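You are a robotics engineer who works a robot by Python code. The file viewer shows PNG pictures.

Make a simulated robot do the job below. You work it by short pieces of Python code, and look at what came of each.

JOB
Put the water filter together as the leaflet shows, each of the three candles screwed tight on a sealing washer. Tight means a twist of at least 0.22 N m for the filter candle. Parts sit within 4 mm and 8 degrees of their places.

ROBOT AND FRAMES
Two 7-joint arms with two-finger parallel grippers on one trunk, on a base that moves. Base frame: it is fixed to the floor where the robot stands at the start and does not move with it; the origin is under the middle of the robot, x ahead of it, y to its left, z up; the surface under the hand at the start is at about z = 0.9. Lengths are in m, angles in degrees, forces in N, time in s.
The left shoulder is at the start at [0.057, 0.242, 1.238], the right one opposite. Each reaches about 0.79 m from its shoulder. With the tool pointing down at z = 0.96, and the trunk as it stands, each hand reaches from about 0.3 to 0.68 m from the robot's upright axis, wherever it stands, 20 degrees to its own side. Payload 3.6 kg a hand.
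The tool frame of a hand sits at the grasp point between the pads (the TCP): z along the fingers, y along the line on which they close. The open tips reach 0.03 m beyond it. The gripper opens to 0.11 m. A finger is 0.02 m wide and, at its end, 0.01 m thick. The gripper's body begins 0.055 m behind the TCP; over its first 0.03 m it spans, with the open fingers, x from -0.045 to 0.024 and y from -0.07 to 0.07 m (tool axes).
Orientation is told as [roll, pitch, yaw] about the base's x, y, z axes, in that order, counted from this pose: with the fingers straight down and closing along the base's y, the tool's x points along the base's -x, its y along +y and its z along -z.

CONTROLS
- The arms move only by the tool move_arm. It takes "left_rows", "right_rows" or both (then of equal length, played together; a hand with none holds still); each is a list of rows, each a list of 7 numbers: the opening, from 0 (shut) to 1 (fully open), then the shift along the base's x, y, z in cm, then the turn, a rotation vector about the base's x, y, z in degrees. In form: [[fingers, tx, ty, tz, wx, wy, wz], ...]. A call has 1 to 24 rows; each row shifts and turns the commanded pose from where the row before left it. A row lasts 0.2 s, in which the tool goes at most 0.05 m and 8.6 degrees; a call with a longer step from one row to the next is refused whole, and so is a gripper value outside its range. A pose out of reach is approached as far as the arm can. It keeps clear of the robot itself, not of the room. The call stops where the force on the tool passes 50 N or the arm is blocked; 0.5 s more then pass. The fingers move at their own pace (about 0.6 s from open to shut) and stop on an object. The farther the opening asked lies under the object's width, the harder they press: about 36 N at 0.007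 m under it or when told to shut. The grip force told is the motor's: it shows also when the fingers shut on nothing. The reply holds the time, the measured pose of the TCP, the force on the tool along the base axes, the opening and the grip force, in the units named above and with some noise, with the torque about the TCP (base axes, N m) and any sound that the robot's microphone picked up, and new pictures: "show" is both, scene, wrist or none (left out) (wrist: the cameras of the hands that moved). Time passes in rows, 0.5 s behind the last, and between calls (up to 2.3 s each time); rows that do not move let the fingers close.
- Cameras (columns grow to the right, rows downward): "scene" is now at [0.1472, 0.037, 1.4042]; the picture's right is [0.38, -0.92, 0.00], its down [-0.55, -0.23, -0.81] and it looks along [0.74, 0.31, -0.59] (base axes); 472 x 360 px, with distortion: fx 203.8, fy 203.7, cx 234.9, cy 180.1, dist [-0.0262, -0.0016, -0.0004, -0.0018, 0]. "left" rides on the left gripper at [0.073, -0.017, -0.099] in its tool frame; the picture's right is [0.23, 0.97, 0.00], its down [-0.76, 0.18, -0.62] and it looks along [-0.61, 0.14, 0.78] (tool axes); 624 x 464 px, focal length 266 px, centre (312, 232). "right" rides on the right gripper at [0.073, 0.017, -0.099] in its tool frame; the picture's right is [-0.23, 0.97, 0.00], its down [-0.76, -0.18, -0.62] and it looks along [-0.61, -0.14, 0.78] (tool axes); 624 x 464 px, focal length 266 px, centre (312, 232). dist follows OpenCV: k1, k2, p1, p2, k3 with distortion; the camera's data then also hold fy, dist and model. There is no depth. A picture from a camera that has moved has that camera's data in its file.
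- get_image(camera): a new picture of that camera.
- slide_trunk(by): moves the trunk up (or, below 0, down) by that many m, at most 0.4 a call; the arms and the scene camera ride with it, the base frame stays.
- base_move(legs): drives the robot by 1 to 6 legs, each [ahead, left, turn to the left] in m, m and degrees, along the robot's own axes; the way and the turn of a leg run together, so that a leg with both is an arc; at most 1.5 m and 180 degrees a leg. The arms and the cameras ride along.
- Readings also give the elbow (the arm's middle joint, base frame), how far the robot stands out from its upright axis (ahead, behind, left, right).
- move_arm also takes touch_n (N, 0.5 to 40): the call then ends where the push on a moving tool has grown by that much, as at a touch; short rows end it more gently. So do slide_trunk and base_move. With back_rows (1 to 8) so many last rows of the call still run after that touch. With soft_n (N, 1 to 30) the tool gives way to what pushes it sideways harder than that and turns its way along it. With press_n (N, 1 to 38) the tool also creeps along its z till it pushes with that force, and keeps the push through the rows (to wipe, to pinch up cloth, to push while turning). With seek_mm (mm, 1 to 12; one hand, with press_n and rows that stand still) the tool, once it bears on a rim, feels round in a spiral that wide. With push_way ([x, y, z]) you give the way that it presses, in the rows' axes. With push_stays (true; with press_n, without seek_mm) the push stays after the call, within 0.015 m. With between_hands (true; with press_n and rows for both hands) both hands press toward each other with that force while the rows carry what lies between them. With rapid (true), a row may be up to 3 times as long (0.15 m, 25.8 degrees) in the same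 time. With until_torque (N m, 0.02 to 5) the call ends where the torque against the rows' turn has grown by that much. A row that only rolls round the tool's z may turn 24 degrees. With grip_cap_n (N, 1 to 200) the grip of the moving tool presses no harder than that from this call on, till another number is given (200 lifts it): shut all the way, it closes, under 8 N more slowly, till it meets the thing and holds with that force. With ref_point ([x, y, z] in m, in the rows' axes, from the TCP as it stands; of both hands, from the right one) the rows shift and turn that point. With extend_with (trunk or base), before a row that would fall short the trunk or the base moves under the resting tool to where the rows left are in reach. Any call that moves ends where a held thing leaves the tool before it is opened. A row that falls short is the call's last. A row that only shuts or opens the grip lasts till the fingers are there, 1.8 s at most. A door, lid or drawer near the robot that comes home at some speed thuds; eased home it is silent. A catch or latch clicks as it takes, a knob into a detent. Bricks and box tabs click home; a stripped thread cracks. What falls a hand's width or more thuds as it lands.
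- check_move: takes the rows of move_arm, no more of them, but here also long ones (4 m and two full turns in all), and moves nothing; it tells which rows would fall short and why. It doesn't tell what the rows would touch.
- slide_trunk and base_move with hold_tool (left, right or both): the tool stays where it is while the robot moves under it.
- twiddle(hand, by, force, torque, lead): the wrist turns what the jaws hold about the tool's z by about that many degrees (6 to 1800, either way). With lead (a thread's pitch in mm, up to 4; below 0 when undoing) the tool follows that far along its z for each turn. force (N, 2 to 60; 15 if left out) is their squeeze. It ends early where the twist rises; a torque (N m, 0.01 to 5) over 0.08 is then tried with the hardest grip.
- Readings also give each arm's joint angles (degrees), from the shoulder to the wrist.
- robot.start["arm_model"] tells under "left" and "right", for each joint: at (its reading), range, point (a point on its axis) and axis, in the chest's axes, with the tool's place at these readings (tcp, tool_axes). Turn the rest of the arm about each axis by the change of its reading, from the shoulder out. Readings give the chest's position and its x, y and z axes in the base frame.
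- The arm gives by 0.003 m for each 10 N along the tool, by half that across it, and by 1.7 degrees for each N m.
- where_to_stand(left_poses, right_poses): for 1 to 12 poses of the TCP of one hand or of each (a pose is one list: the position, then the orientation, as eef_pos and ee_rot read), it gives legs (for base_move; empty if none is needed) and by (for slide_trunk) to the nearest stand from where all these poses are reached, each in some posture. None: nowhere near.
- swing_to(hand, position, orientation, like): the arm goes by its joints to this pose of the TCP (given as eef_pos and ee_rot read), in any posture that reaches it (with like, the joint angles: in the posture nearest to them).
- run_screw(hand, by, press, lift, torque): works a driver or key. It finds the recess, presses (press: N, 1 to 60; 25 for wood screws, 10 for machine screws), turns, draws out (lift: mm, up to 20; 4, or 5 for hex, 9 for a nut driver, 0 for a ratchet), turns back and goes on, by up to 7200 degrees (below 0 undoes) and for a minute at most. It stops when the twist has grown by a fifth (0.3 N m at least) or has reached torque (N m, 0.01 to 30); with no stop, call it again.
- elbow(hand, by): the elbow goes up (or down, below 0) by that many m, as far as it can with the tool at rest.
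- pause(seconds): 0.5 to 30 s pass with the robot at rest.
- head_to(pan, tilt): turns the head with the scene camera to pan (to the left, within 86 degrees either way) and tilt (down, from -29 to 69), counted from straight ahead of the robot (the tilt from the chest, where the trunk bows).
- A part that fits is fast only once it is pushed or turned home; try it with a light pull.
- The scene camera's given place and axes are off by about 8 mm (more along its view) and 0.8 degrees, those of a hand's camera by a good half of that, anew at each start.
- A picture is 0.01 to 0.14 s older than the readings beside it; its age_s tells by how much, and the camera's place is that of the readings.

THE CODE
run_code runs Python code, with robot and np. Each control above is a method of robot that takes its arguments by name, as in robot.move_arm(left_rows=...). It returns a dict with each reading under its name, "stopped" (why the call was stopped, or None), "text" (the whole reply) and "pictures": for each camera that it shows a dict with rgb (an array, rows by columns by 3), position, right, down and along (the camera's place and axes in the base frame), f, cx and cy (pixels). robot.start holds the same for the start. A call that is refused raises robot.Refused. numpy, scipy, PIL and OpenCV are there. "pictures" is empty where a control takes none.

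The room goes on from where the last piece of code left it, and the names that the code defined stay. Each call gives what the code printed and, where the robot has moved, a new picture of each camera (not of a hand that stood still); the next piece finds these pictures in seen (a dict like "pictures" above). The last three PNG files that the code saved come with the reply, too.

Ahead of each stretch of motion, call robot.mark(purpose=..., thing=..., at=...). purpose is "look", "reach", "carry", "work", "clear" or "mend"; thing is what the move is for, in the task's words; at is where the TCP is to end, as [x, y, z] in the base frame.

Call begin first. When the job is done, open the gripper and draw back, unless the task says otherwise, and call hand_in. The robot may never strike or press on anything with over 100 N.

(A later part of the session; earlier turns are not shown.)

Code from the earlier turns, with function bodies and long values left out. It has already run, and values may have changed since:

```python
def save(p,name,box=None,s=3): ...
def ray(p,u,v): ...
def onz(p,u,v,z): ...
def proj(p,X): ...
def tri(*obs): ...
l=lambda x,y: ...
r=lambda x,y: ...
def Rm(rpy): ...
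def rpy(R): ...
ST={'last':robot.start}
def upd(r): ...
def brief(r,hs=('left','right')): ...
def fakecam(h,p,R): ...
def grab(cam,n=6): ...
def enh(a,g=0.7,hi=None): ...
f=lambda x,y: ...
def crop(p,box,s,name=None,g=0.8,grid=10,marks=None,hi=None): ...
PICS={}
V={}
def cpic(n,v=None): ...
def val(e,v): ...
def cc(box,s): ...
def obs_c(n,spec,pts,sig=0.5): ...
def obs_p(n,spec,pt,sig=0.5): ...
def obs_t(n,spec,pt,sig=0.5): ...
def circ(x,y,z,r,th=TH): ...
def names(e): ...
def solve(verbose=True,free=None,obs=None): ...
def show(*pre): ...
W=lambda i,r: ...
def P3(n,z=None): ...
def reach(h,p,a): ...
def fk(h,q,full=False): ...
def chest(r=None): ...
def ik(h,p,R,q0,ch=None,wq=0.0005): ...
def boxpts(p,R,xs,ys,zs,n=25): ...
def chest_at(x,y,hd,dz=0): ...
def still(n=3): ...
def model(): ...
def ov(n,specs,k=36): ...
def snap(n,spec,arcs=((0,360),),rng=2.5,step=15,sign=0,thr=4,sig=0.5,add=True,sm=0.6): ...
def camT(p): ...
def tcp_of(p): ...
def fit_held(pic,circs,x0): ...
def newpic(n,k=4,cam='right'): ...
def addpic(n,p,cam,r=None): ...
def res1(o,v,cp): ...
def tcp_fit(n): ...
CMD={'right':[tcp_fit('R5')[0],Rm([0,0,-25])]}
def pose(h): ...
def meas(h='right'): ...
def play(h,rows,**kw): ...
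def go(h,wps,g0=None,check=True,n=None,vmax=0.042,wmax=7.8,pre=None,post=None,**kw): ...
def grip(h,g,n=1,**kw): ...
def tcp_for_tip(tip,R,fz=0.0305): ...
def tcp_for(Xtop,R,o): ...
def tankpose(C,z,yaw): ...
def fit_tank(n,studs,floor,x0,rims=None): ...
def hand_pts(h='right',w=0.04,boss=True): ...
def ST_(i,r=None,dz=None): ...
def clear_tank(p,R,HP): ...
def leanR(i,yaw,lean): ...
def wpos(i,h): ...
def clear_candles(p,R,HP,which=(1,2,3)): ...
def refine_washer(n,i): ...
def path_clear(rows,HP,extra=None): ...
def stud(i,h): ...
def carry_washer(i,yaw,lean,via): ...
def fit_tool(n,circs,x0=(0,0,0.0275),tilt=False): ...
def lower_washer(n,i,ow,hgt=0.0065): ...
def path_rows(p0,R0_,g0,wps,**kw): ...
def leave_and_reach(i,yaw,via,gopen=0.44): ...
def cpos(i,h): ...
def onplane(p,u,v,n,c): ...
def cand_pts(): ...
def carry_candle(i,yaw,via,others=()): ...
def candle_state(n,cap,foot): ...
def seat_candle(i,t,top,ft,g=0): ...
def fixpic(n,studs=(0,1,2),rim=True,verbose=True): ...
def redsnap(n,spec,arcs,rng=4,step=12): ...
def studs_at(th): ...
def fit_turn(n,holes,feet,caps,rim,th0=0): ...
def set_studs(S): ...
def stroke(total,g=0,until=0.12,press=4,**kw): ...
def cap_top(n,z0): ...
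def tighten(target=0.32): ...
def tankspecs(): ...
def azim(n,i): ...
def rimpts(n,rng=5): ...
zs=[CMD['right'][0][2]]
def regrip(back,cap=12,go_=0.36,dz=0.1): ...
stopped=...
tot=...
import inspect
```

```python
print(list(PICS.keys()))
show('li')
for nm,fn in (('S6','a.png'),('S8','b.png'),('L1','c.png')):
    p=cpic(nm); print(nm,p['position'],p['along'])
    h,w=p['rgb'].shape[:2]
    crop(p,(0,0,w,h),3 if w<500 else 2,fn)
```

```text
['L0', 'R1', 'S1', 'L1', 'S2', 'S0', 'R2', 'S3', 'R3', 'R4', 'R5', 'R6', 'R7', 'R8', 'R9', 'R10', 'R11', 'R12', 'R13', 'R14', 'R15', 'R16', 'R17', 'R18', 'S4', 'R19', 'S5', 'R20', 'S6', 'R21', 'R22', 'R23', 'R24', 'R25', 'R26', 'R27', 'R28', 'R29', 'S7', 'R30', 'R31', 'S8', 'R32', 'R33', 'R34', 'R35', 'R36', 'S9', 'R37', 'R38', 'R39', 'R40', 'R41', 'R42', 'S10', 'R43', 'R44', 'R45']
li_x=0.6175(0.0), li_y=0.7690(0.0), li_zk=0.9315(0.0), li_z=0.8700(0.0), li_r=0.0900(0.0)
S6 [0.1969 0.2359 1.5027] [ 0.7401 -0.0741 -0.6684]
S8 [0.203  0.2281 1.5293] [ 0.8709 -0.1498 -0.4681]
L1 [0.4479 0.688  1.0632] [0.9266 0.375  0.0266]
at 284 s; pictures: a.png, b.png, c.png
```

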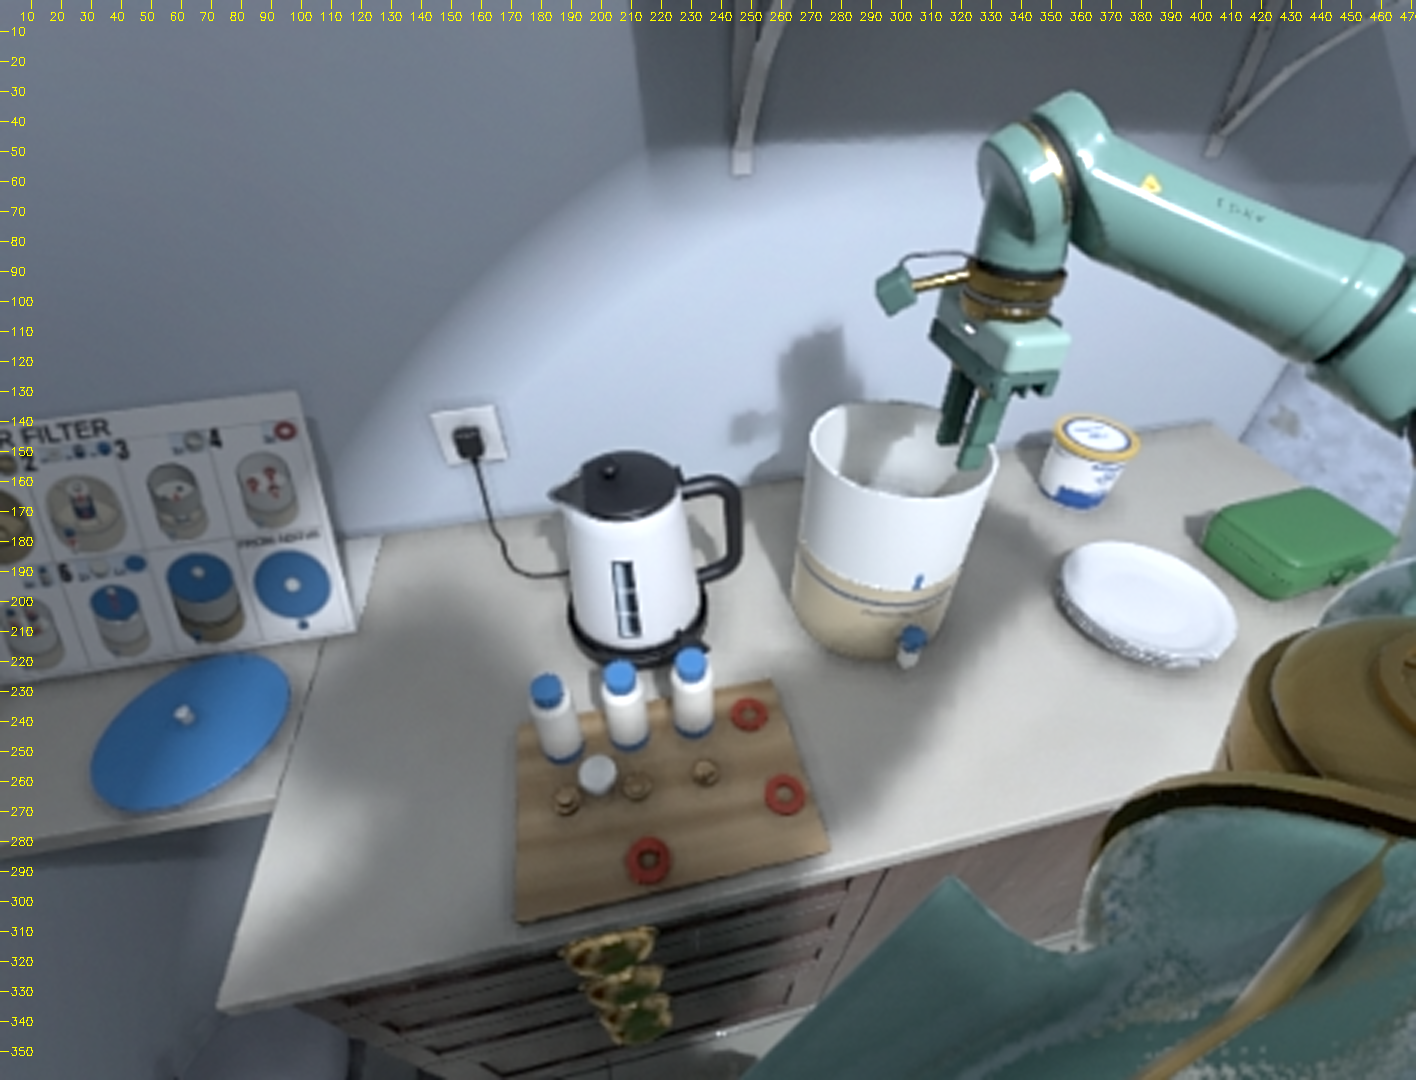

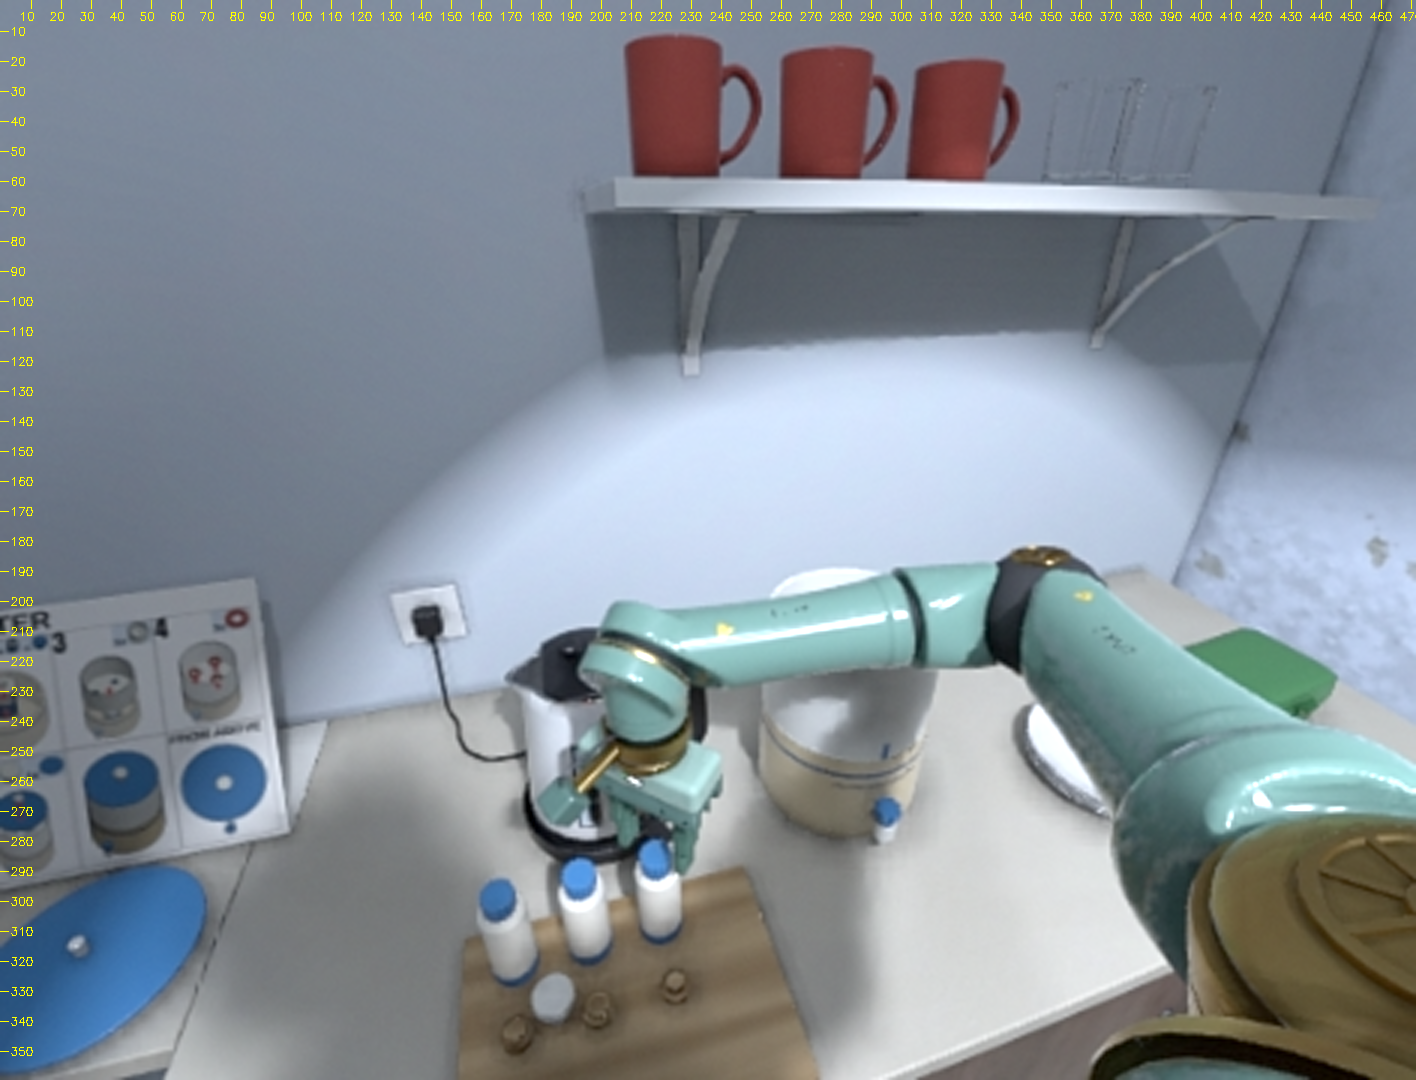

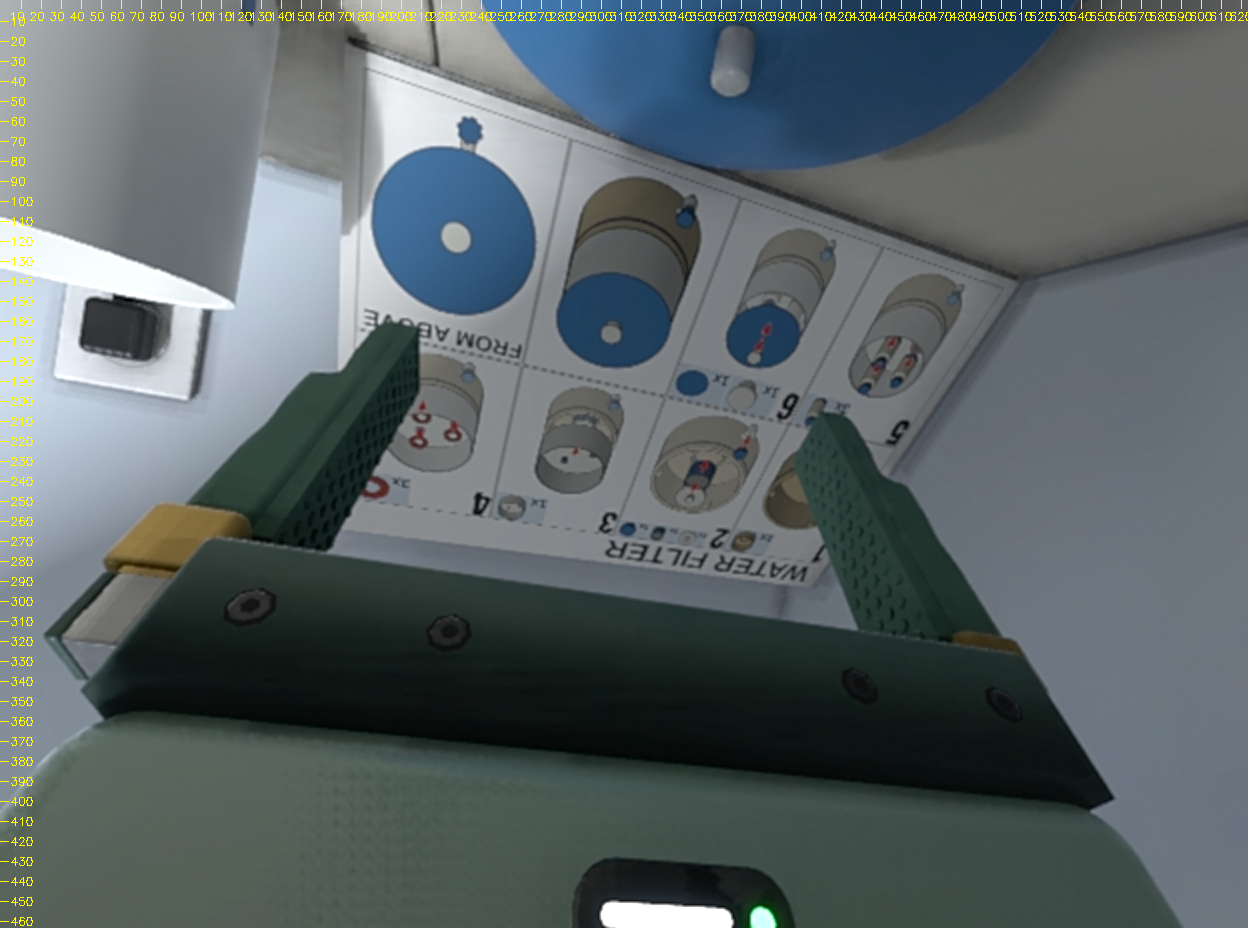

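```python
for yw in (200,230,270):
    print(yw,robot.where_to_stand(right_poses=[[0.619,0.772,0.94,0,0,yw-360],[0.60,0.74,1.22,0,0,yw-360]]))
print(robot.where_to_stand(right_poses=[[0.619,0.772,0.94,0,0,-160],[0.7186,-0.027,1.2,0,0,140]]))
pl=grab('left',3); crop(pl,(0,0,624,464),2,'a.png',grid=50)
print(pl['position'],pl['along'],pl['right'])
ps=grab('scene',3); crop(ps,(0,0,472,360),3,'b.png',grid=20)
print(robot.start['text'][:1500])
```

```text
200 {'stopped': None, 'text': 'legs: [[0.15, 0.225, 0.0], [0.0, 0.0, 30.0]]\nby: -0.1', 'legs': [[0.15, 0.225, 0.0], [0.0, 0.0, 30.0]], 'by': -0.1, 'pictures': {}}
230 {'stopped': None, 'text': 'legs: [[0.15, 0.225, 0.0], [0.0, 0.0, 30.0]]\nby: -0.1', 'legs': [[0.15, 0.225, 0.0], [0.0, 0.0, 30.0]], 'by': -0.1, 'pictures': {}}
270 {'stopped': None, 'text': 'legs: [[0.15, 0.225, 0.0], [0.0, 0.0, 30.0]]\nby: -0.1', 'legs': [[0.15, 0.225, 0.0], [0.0, 0.0, 30.0]], 'by': -0.1, 'pictures': {}}
{'stopped': None, 'text': 'legs: [[0.075, 0.075, 0.0], [0.0, 0.0, 60.0]]\nby: -0.1', 'legs': [[0.075, 0.075, 0.0], [0.0, 0.0, 60.0]], 'by': -0.1, 'pictures': {}}
[0.0663 0.676  1.3029] [ 0.476   0.4996 -0.7237] [-0.7406  0.6715 -0.0236]
time_s: 0.0
left_eef_pos: [0.3741, 0.3473, 1.2308]
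left_ee_rot: [0.1, -0.1, 0.1]
left_ft_force: [-0.3, 0.4, 0.5]
left_wrist_torque: [-0.01, 0.04, 0.01]
left_width: 0.1101
left_grip_force: 0.0
left_joint angles: [141.5, 68.6, -108.8, 112.9, 163.9, -133.8, 94.6]
left_elbow: [0.1612, 0.5195, 1.3317]
right_eef_pos: [0.4122, -0.0121, 1.2467]
right_ee_rot: [0.1, 0.1, 0.0]
right_ft_force: [0.2, 0.7, 0.8]
right_wrist_torque: [-0.01, -0.02, 0.03]
right_width: 0.11
right_grip_force: 0.1
right_joint angles: [131.7, 13.1, -98.3, 90.2, -91.0, 110.4, -141.1]
right_elbow: [0.3134, -0.2828, 1.417]
trunk travel left (down, up): [-0.354, 0.409]
robot x, y, heading: [-0.001, 0.0013, -0.0]
stands out: [0.47, 0.278, 0.593, 0.346]
chest position: [0.0372, -0.0009, 1.2401]
chest axes: [[0.9946, 0.0, -0.1041], [0.0, 1.0, -0.0002], [0.1041, 0.0002, 0.9946]]
head pan, tilt: [22.6, 36.3]
at 284 s; pictures: scene, a.png, b.png
```

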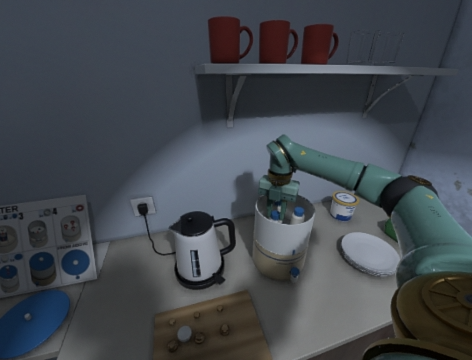

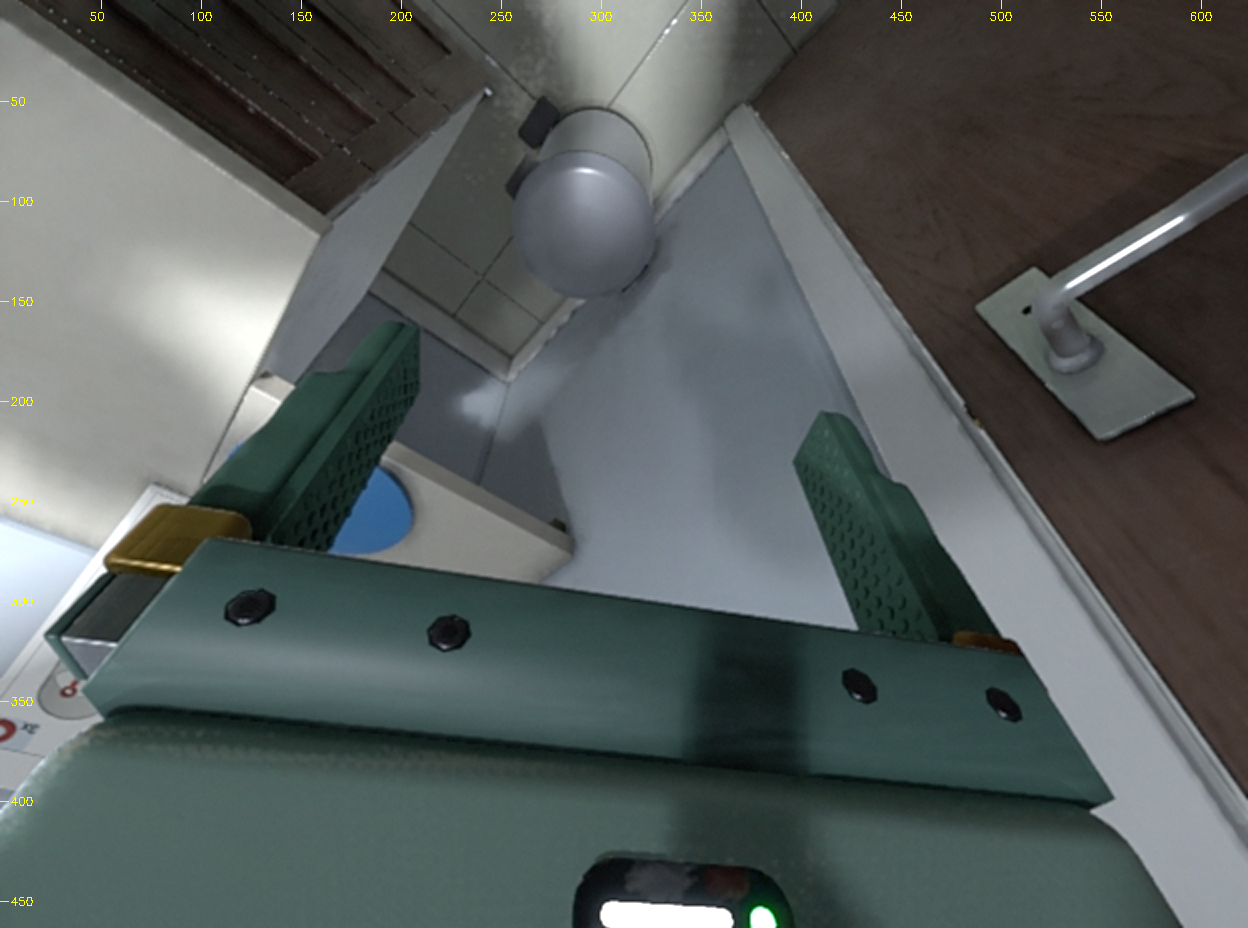

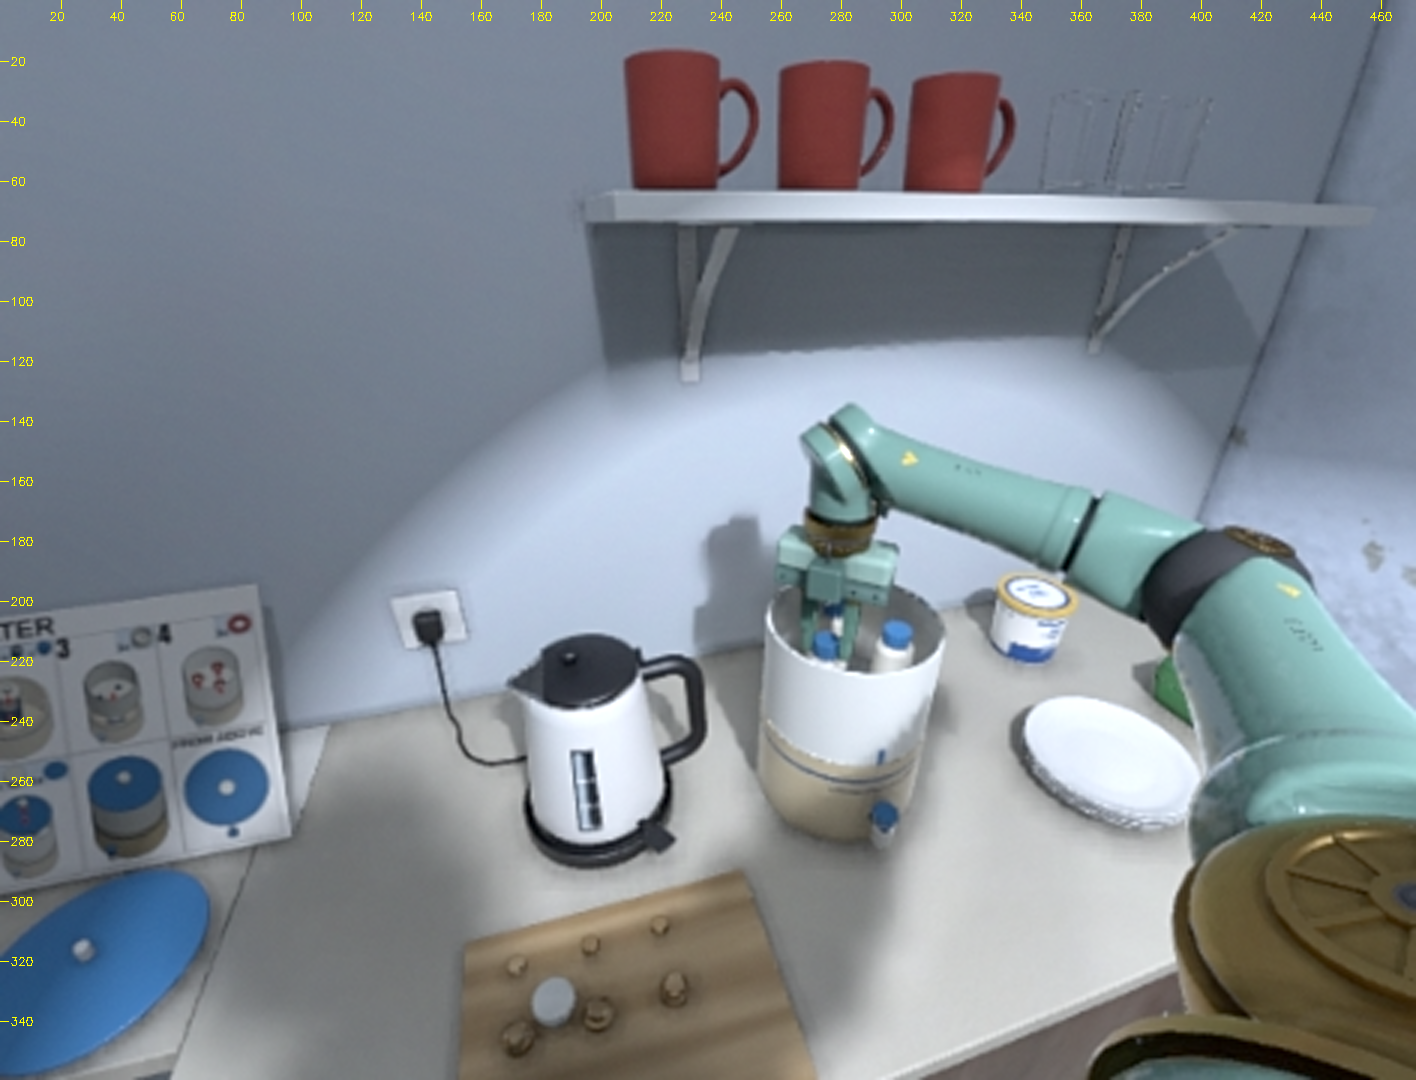

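```python
robot.mark(purpose='clear',thing='filter candle',at=[0.712,-0.012,1.228])
p0=CMD['right'][0].copy()
r=go('right',[([p0[0],p0[1],1.200],[0,0,144],0.4),([0.712,-0.012,1.228],[0,0,160],0.4)],pre=[[0.4,0,0,0,0,0,0]]*2,vmax=0.03)
R46=newpic('R46',4)
crop(cpic('R46'),(0,0,624,464),2,'a.png',grid=50,marks=ov('R46',[('g_x','g_y',1.147,0.0955),('g_x','g_y',1.147,0.092)],72))
print(V['g_x'],V['g_y'])
```

```text
t 285.7 stopped None
right pos [0.7118, -0.0124, 1.2286] rot [-0.2, 0.1, 160.5] F [0.4, 0.4, -0.6] T [0.02, 0.01, 0.0] w 0.044 gf 0.2 
   q [81.7, 73.9, -64.2, 82.9, -143.7, 132.6, 8.4] elb [0.4724, -0.1606, 1.3448]
  >> right joints allow a turn about the tool's z of: [170.0, -190.0]
   cmd [ 0.712 -0.012  1.228] meas-cmd mm [ 0.3 -0.7  0.1] deg [ 0.07 -0.17  0.42]
0.7185938433999456 -0.027167105799367448
at 286 s; pictures: scene, right, a.png
```

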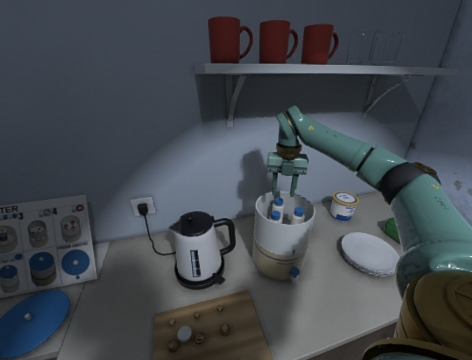

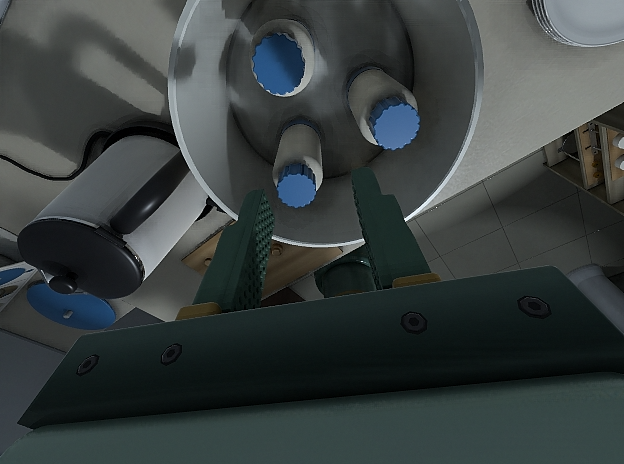

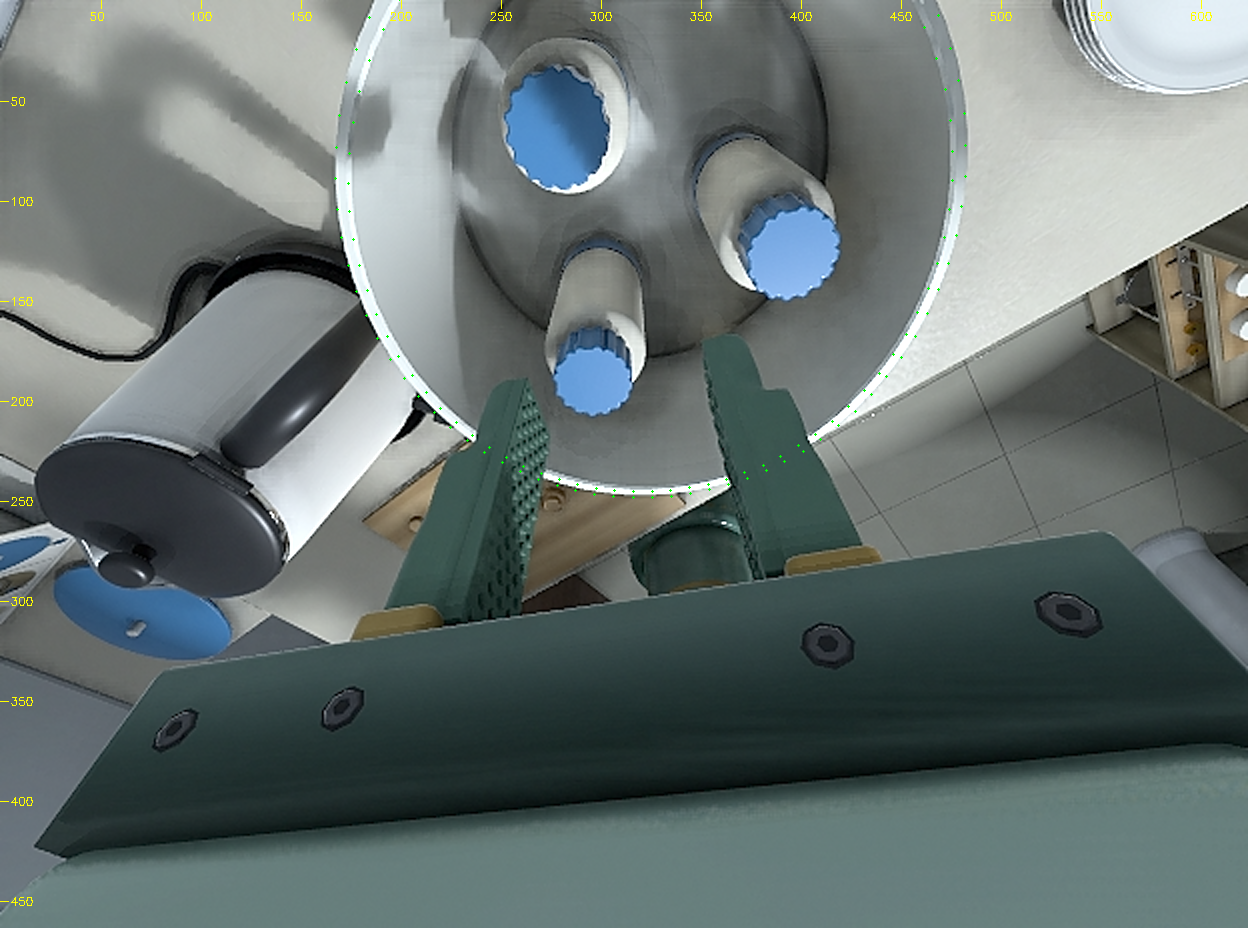

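```python
S11=newpic('S11',4,'scene');s=cpic('S11');r46=cpic('R46')
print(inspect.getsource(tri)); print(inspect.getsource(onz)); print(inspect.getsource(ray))
for uv in ((110,241),(150,234),(230,216),(330,202)): print('wall foot',onz(s,uv,0.901))
for uv in ((97,278),(60,283),(10,291)): print('leaflet foot',onz(s,uv,0.90))
crop(s,(160,190,250,250),10,'a.png')
crop(r46,(10,200,160,340),7,'b.png')
```

```text
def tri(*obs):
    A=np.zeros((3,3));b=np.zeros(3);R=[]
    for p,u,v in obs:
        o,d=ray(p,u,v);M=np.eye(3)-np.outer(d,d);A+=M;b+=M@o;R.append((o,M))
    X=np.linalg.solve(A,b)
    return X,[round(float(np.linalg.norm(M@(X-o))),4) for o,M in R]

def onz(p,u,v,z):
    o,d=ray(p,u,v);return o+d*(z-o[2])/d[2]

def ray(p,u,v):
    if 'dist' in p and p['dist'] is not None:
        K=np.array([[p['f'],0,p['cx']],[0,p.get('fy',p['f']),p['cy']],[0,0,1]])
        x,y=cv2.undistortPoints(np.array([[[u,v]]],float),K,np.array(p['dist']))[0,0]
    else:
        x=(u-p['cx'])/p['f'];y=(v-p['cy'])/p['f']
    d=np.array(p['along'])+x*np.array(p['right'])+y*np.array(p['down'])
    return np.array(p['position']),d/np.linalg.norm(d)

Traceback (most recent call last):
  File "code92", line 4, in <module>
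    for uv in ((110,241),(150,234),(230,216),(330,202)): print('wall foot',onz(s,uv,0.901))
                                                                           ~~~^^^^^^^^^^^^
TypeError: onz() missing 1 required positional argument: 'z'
at 286 s; pictures: none, as the robot has not moved
```

```python
W_=[onz(s,*uv,0.901) for uv in ((110,241),(150,234),(230,216),(330,202))];print('wall foot',np.round(W_,3))
print('leaflet foot',np.round([onz(s,*uv,0.90) for uv in ((97,278),(60,283),(10,291))],3))
W_=np.array(W_);k_=np.polyfit(W_[:,1],W_[:,0],1);print(k_)
def onwall(p,u,v,off=0):
    o,d=ray(p,u,v);t=(k_[0]*o[1]+k_[1]-off-o[0])/(d[0]-k_[0]*d[1]);return (o+t*d).round(3)
print('bracket foot',onwall(s,229,126),'bracket top',onwall(s,228,76),'leaflet top corner',onwall(s,85,195,0.01))
o,d=ray(s,243,77);print('strut tip',o+d*(1.54-o[2])/d[2])
print('kettle knob',tri((s,189.5,219),(r46,63,285)))
print('lid stud',tri((s,28,315.5),(r46,66,314.5)))
crop(s,(160,190,250,250),10,'a.png')
crop(r46,(10,200,160,340),7,'b.png')
```

```text
wall foot [[ 0.933  0.651  0.901]
 [ 0.949  0.487  0.901]
 [ 1.013  0.114  0.901]
 [ 1.032 -0.451  0.901]]
leaflet foot [[0.747 0.633 0.9  ]
 [0.746 0.755 0.9  ]
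 [0.737 0.912 0.9  ]]
[-0.0926  1.0001]
bracket foot [0.99  0.113 1.354] bracket top [0.99  0.112 1.529] leaflet top corner [0.928 0.67  1.141]
strut tip [0.0866 0.2516 1.54  ]
kettle knob (array([0.7295, 0.2836, 1.1322]), [0.0021, 0.0021])
lid stud (array([0.6203, 0.7702, 0.9257]), [0.0001, 0.0001])
at 286 s; pictures: a.png, b.png
```

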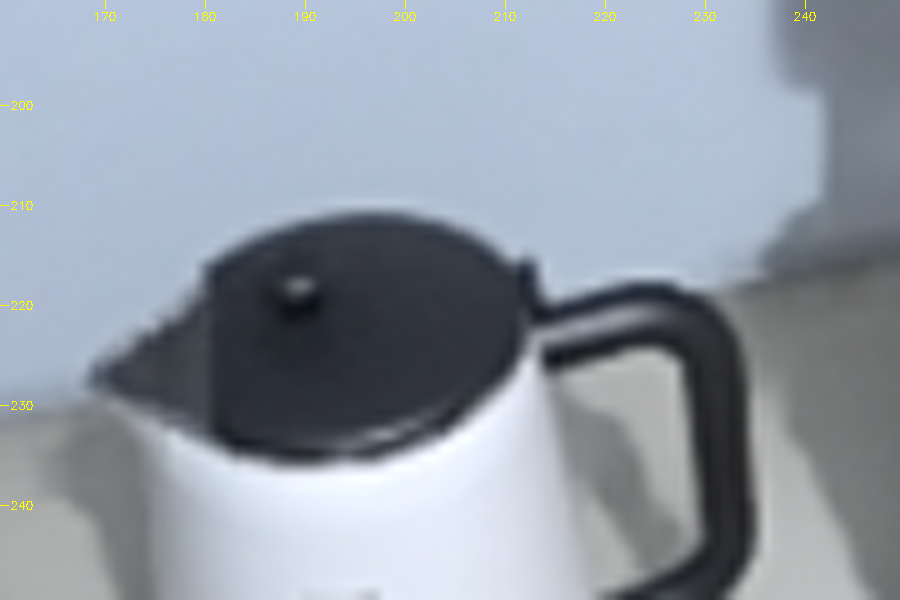

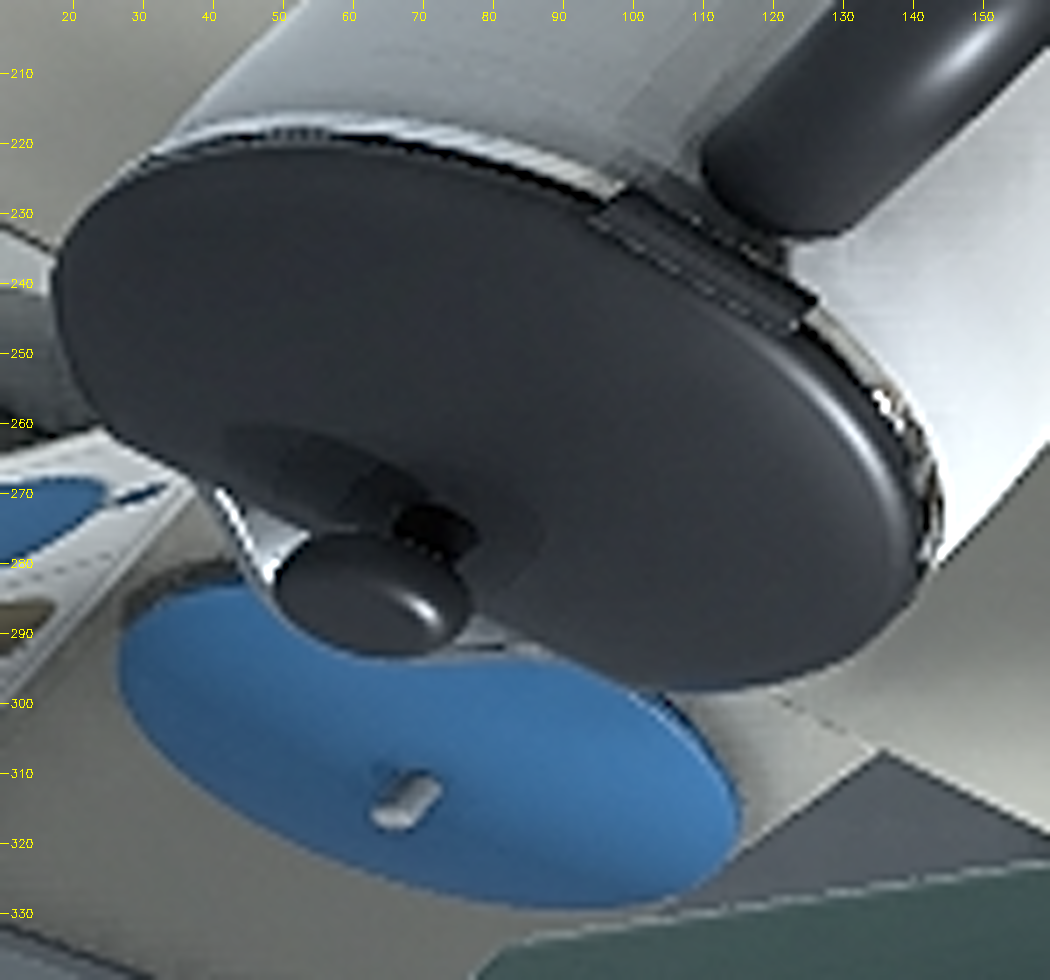

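```python
def arc_leg(x1,y1,h1):
    x0,y0,h0=ST['last']['robot x, y, heading'];th=np.radians(h1-h0)
    d=np.array([x1-x0,y1-y0]);a=np.radians(h0)+th/2
    b=np.array([[np.cos(a),np.sin(a)],[-np.sin(a),np.cos(a)]])@d*(th/2)/np.sin(th/2)
    return [float(b[0]),float(b[1]),float(h1-h0)]
HOME=list(ST['last']['robot x, y, heading']);print(HOME)
leg=arc_leg(0.072,0.335,89.0);print(leg)
robot.mark(purpose='reach',thing='lid',at=[0.605,0.752,1.228])
r=upd(robot.base_move(legs=[leg]));print(r['text'])
CMD['right']=list(meas())
R47=newpic('R47',4);S12=newpic('S12',4,'scene')
crop(cpic('R47'),(0,0,624,464),2,'a.png',grid=50,marks=ov('R47',[(0.6203,0.7702,0.9257,0.005),(0.6203,0.7702,0.905,0.097)],48))
crop(cpic('S12'),(0,0,472,360),3,'b.png',grid=20,marks=ov('S12',[(0.6203,0.7702,0.905,0.097)],48))
```

```text
[0.08, 0.2322, 29.8]
[0.08828708304164672, 0.061933819141051165, 59.2]
time_s: 288.7
left_eef_pos: [-0.341, 0.6307, 1.2113]
left_ee_rot: [-0.1, -5.2, 94.0]
left_ft_force: [0.0, 0.2, 0.8]
left_wrist_torque: [0.0, 0.01, -0.01]
left_width: 0.1101
left_grip_force: 0.1
left_joint angles: [36.8, 105.9, -32.3, 131.7, 127.5, -95.2, 66.3]
left_elbow: [-0.4753, 0.3596, 1.4252]
right_eef_pos: [0.604, 0.7522, 1.2295]
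right_ee_rot: [-0.1, 0.1, -140.3]
right_ft_force: [0.8, -0.2, 1.2]
right_wrist_torque: [-0.02, -0.05, 0.02]
right_width: 0.044
right_grip_force: 0.1
right_joint angles: [81.7, 74.0, -64.2, 83.0, -143.7, 132.7, 8.5]
right_elbow: [0.609, 0.4695, 1.3453]
trunk travel left (down, up): [-0.468, 0.295]
robot x, y, heading: [0.0735, 0.3368, 89.0]
stands out: [0.485, 0.29, 0.619, 0.619]
chest position: [0.0722, 0.3481, 1.3541]
chest axes: [[0.0171, 0.9991, -0.0395], [-0.9999, 0.0171, 0.0003], [0.001, 0.0395, 0.9992]]
head pan, tilt: [-40.1, 28.1]
at 289 s; pictures: scene, right, left, a.png, b.png
```

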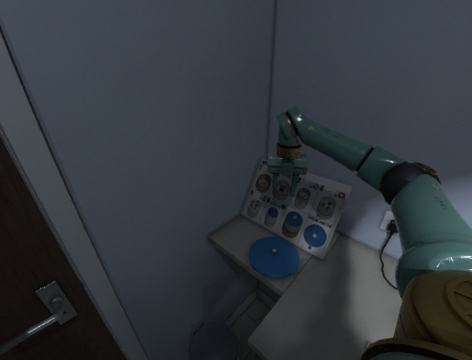

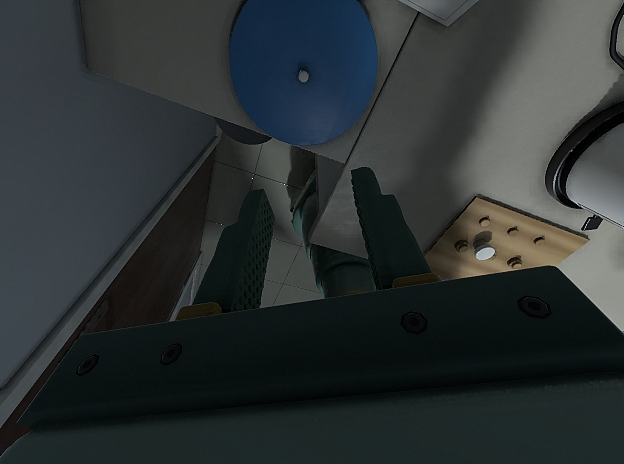

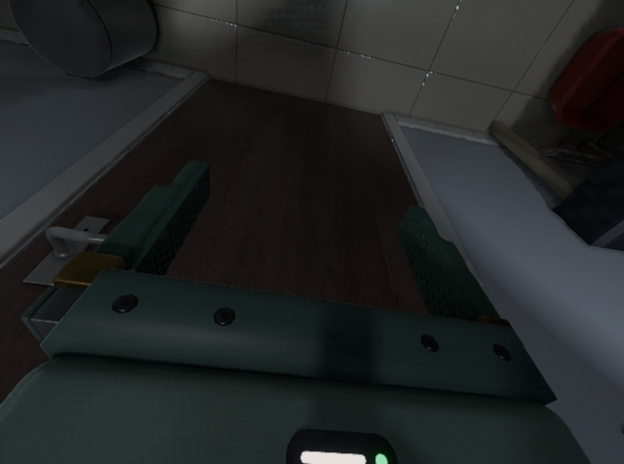

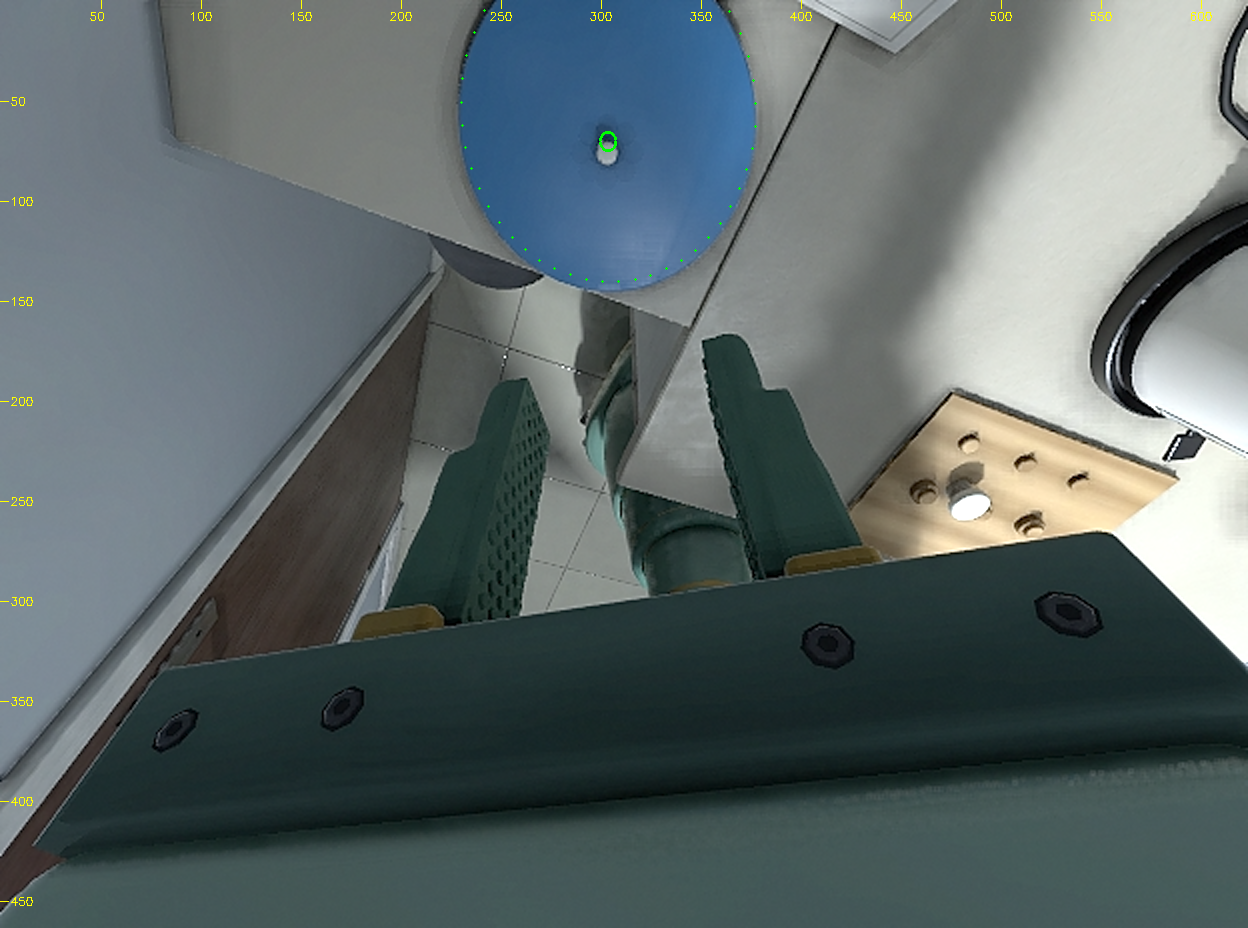

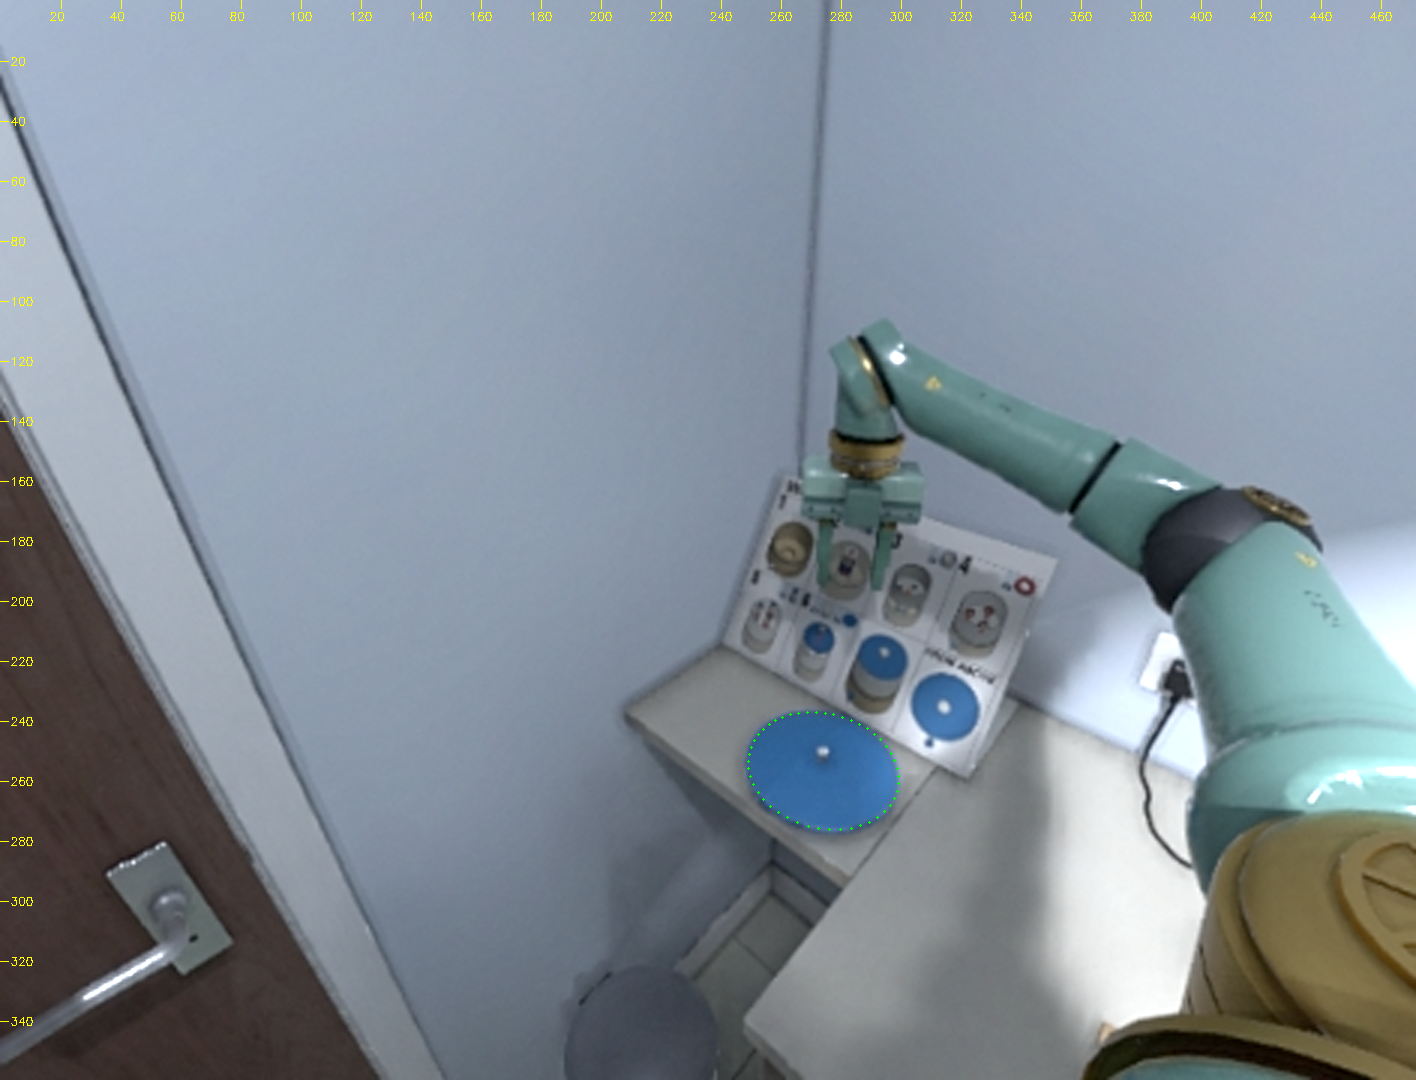

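```python
r47=cpic('R47');s12=cpic('S12');l1=cpic('L1')
crop(r47,(283,55,323,95),20,'a.png',grid=5)
crop(s12,(254,230,294,270),20,'b.png',grid=5)
crop(l1,(335,0,395,60),14,'c.png',grid=5)
print(tri((r47,303.3,76.3),(s12,273.7,249.7),(r46,65.7,315.8),(l1,365,40.5)))
print(tri((r47,303.3,76.3),(r46,65.7,315.8)))
print(tri((r47,303.3,76.3),(s12,273.7,249.7)))
```

```text
(array([0.6174, 0.769 , 0.9312]), [0.0027, 0.0021, 0.0026, 0.0002])
(array([0.617 , 0.7681, 0.9298]), [0.0023, 0.0023])
(array([0.6153, 0.7684, 0.9359]), [0.0004, 0.0004])
at 289 s; pictures: a.png, b.png, c.png
```

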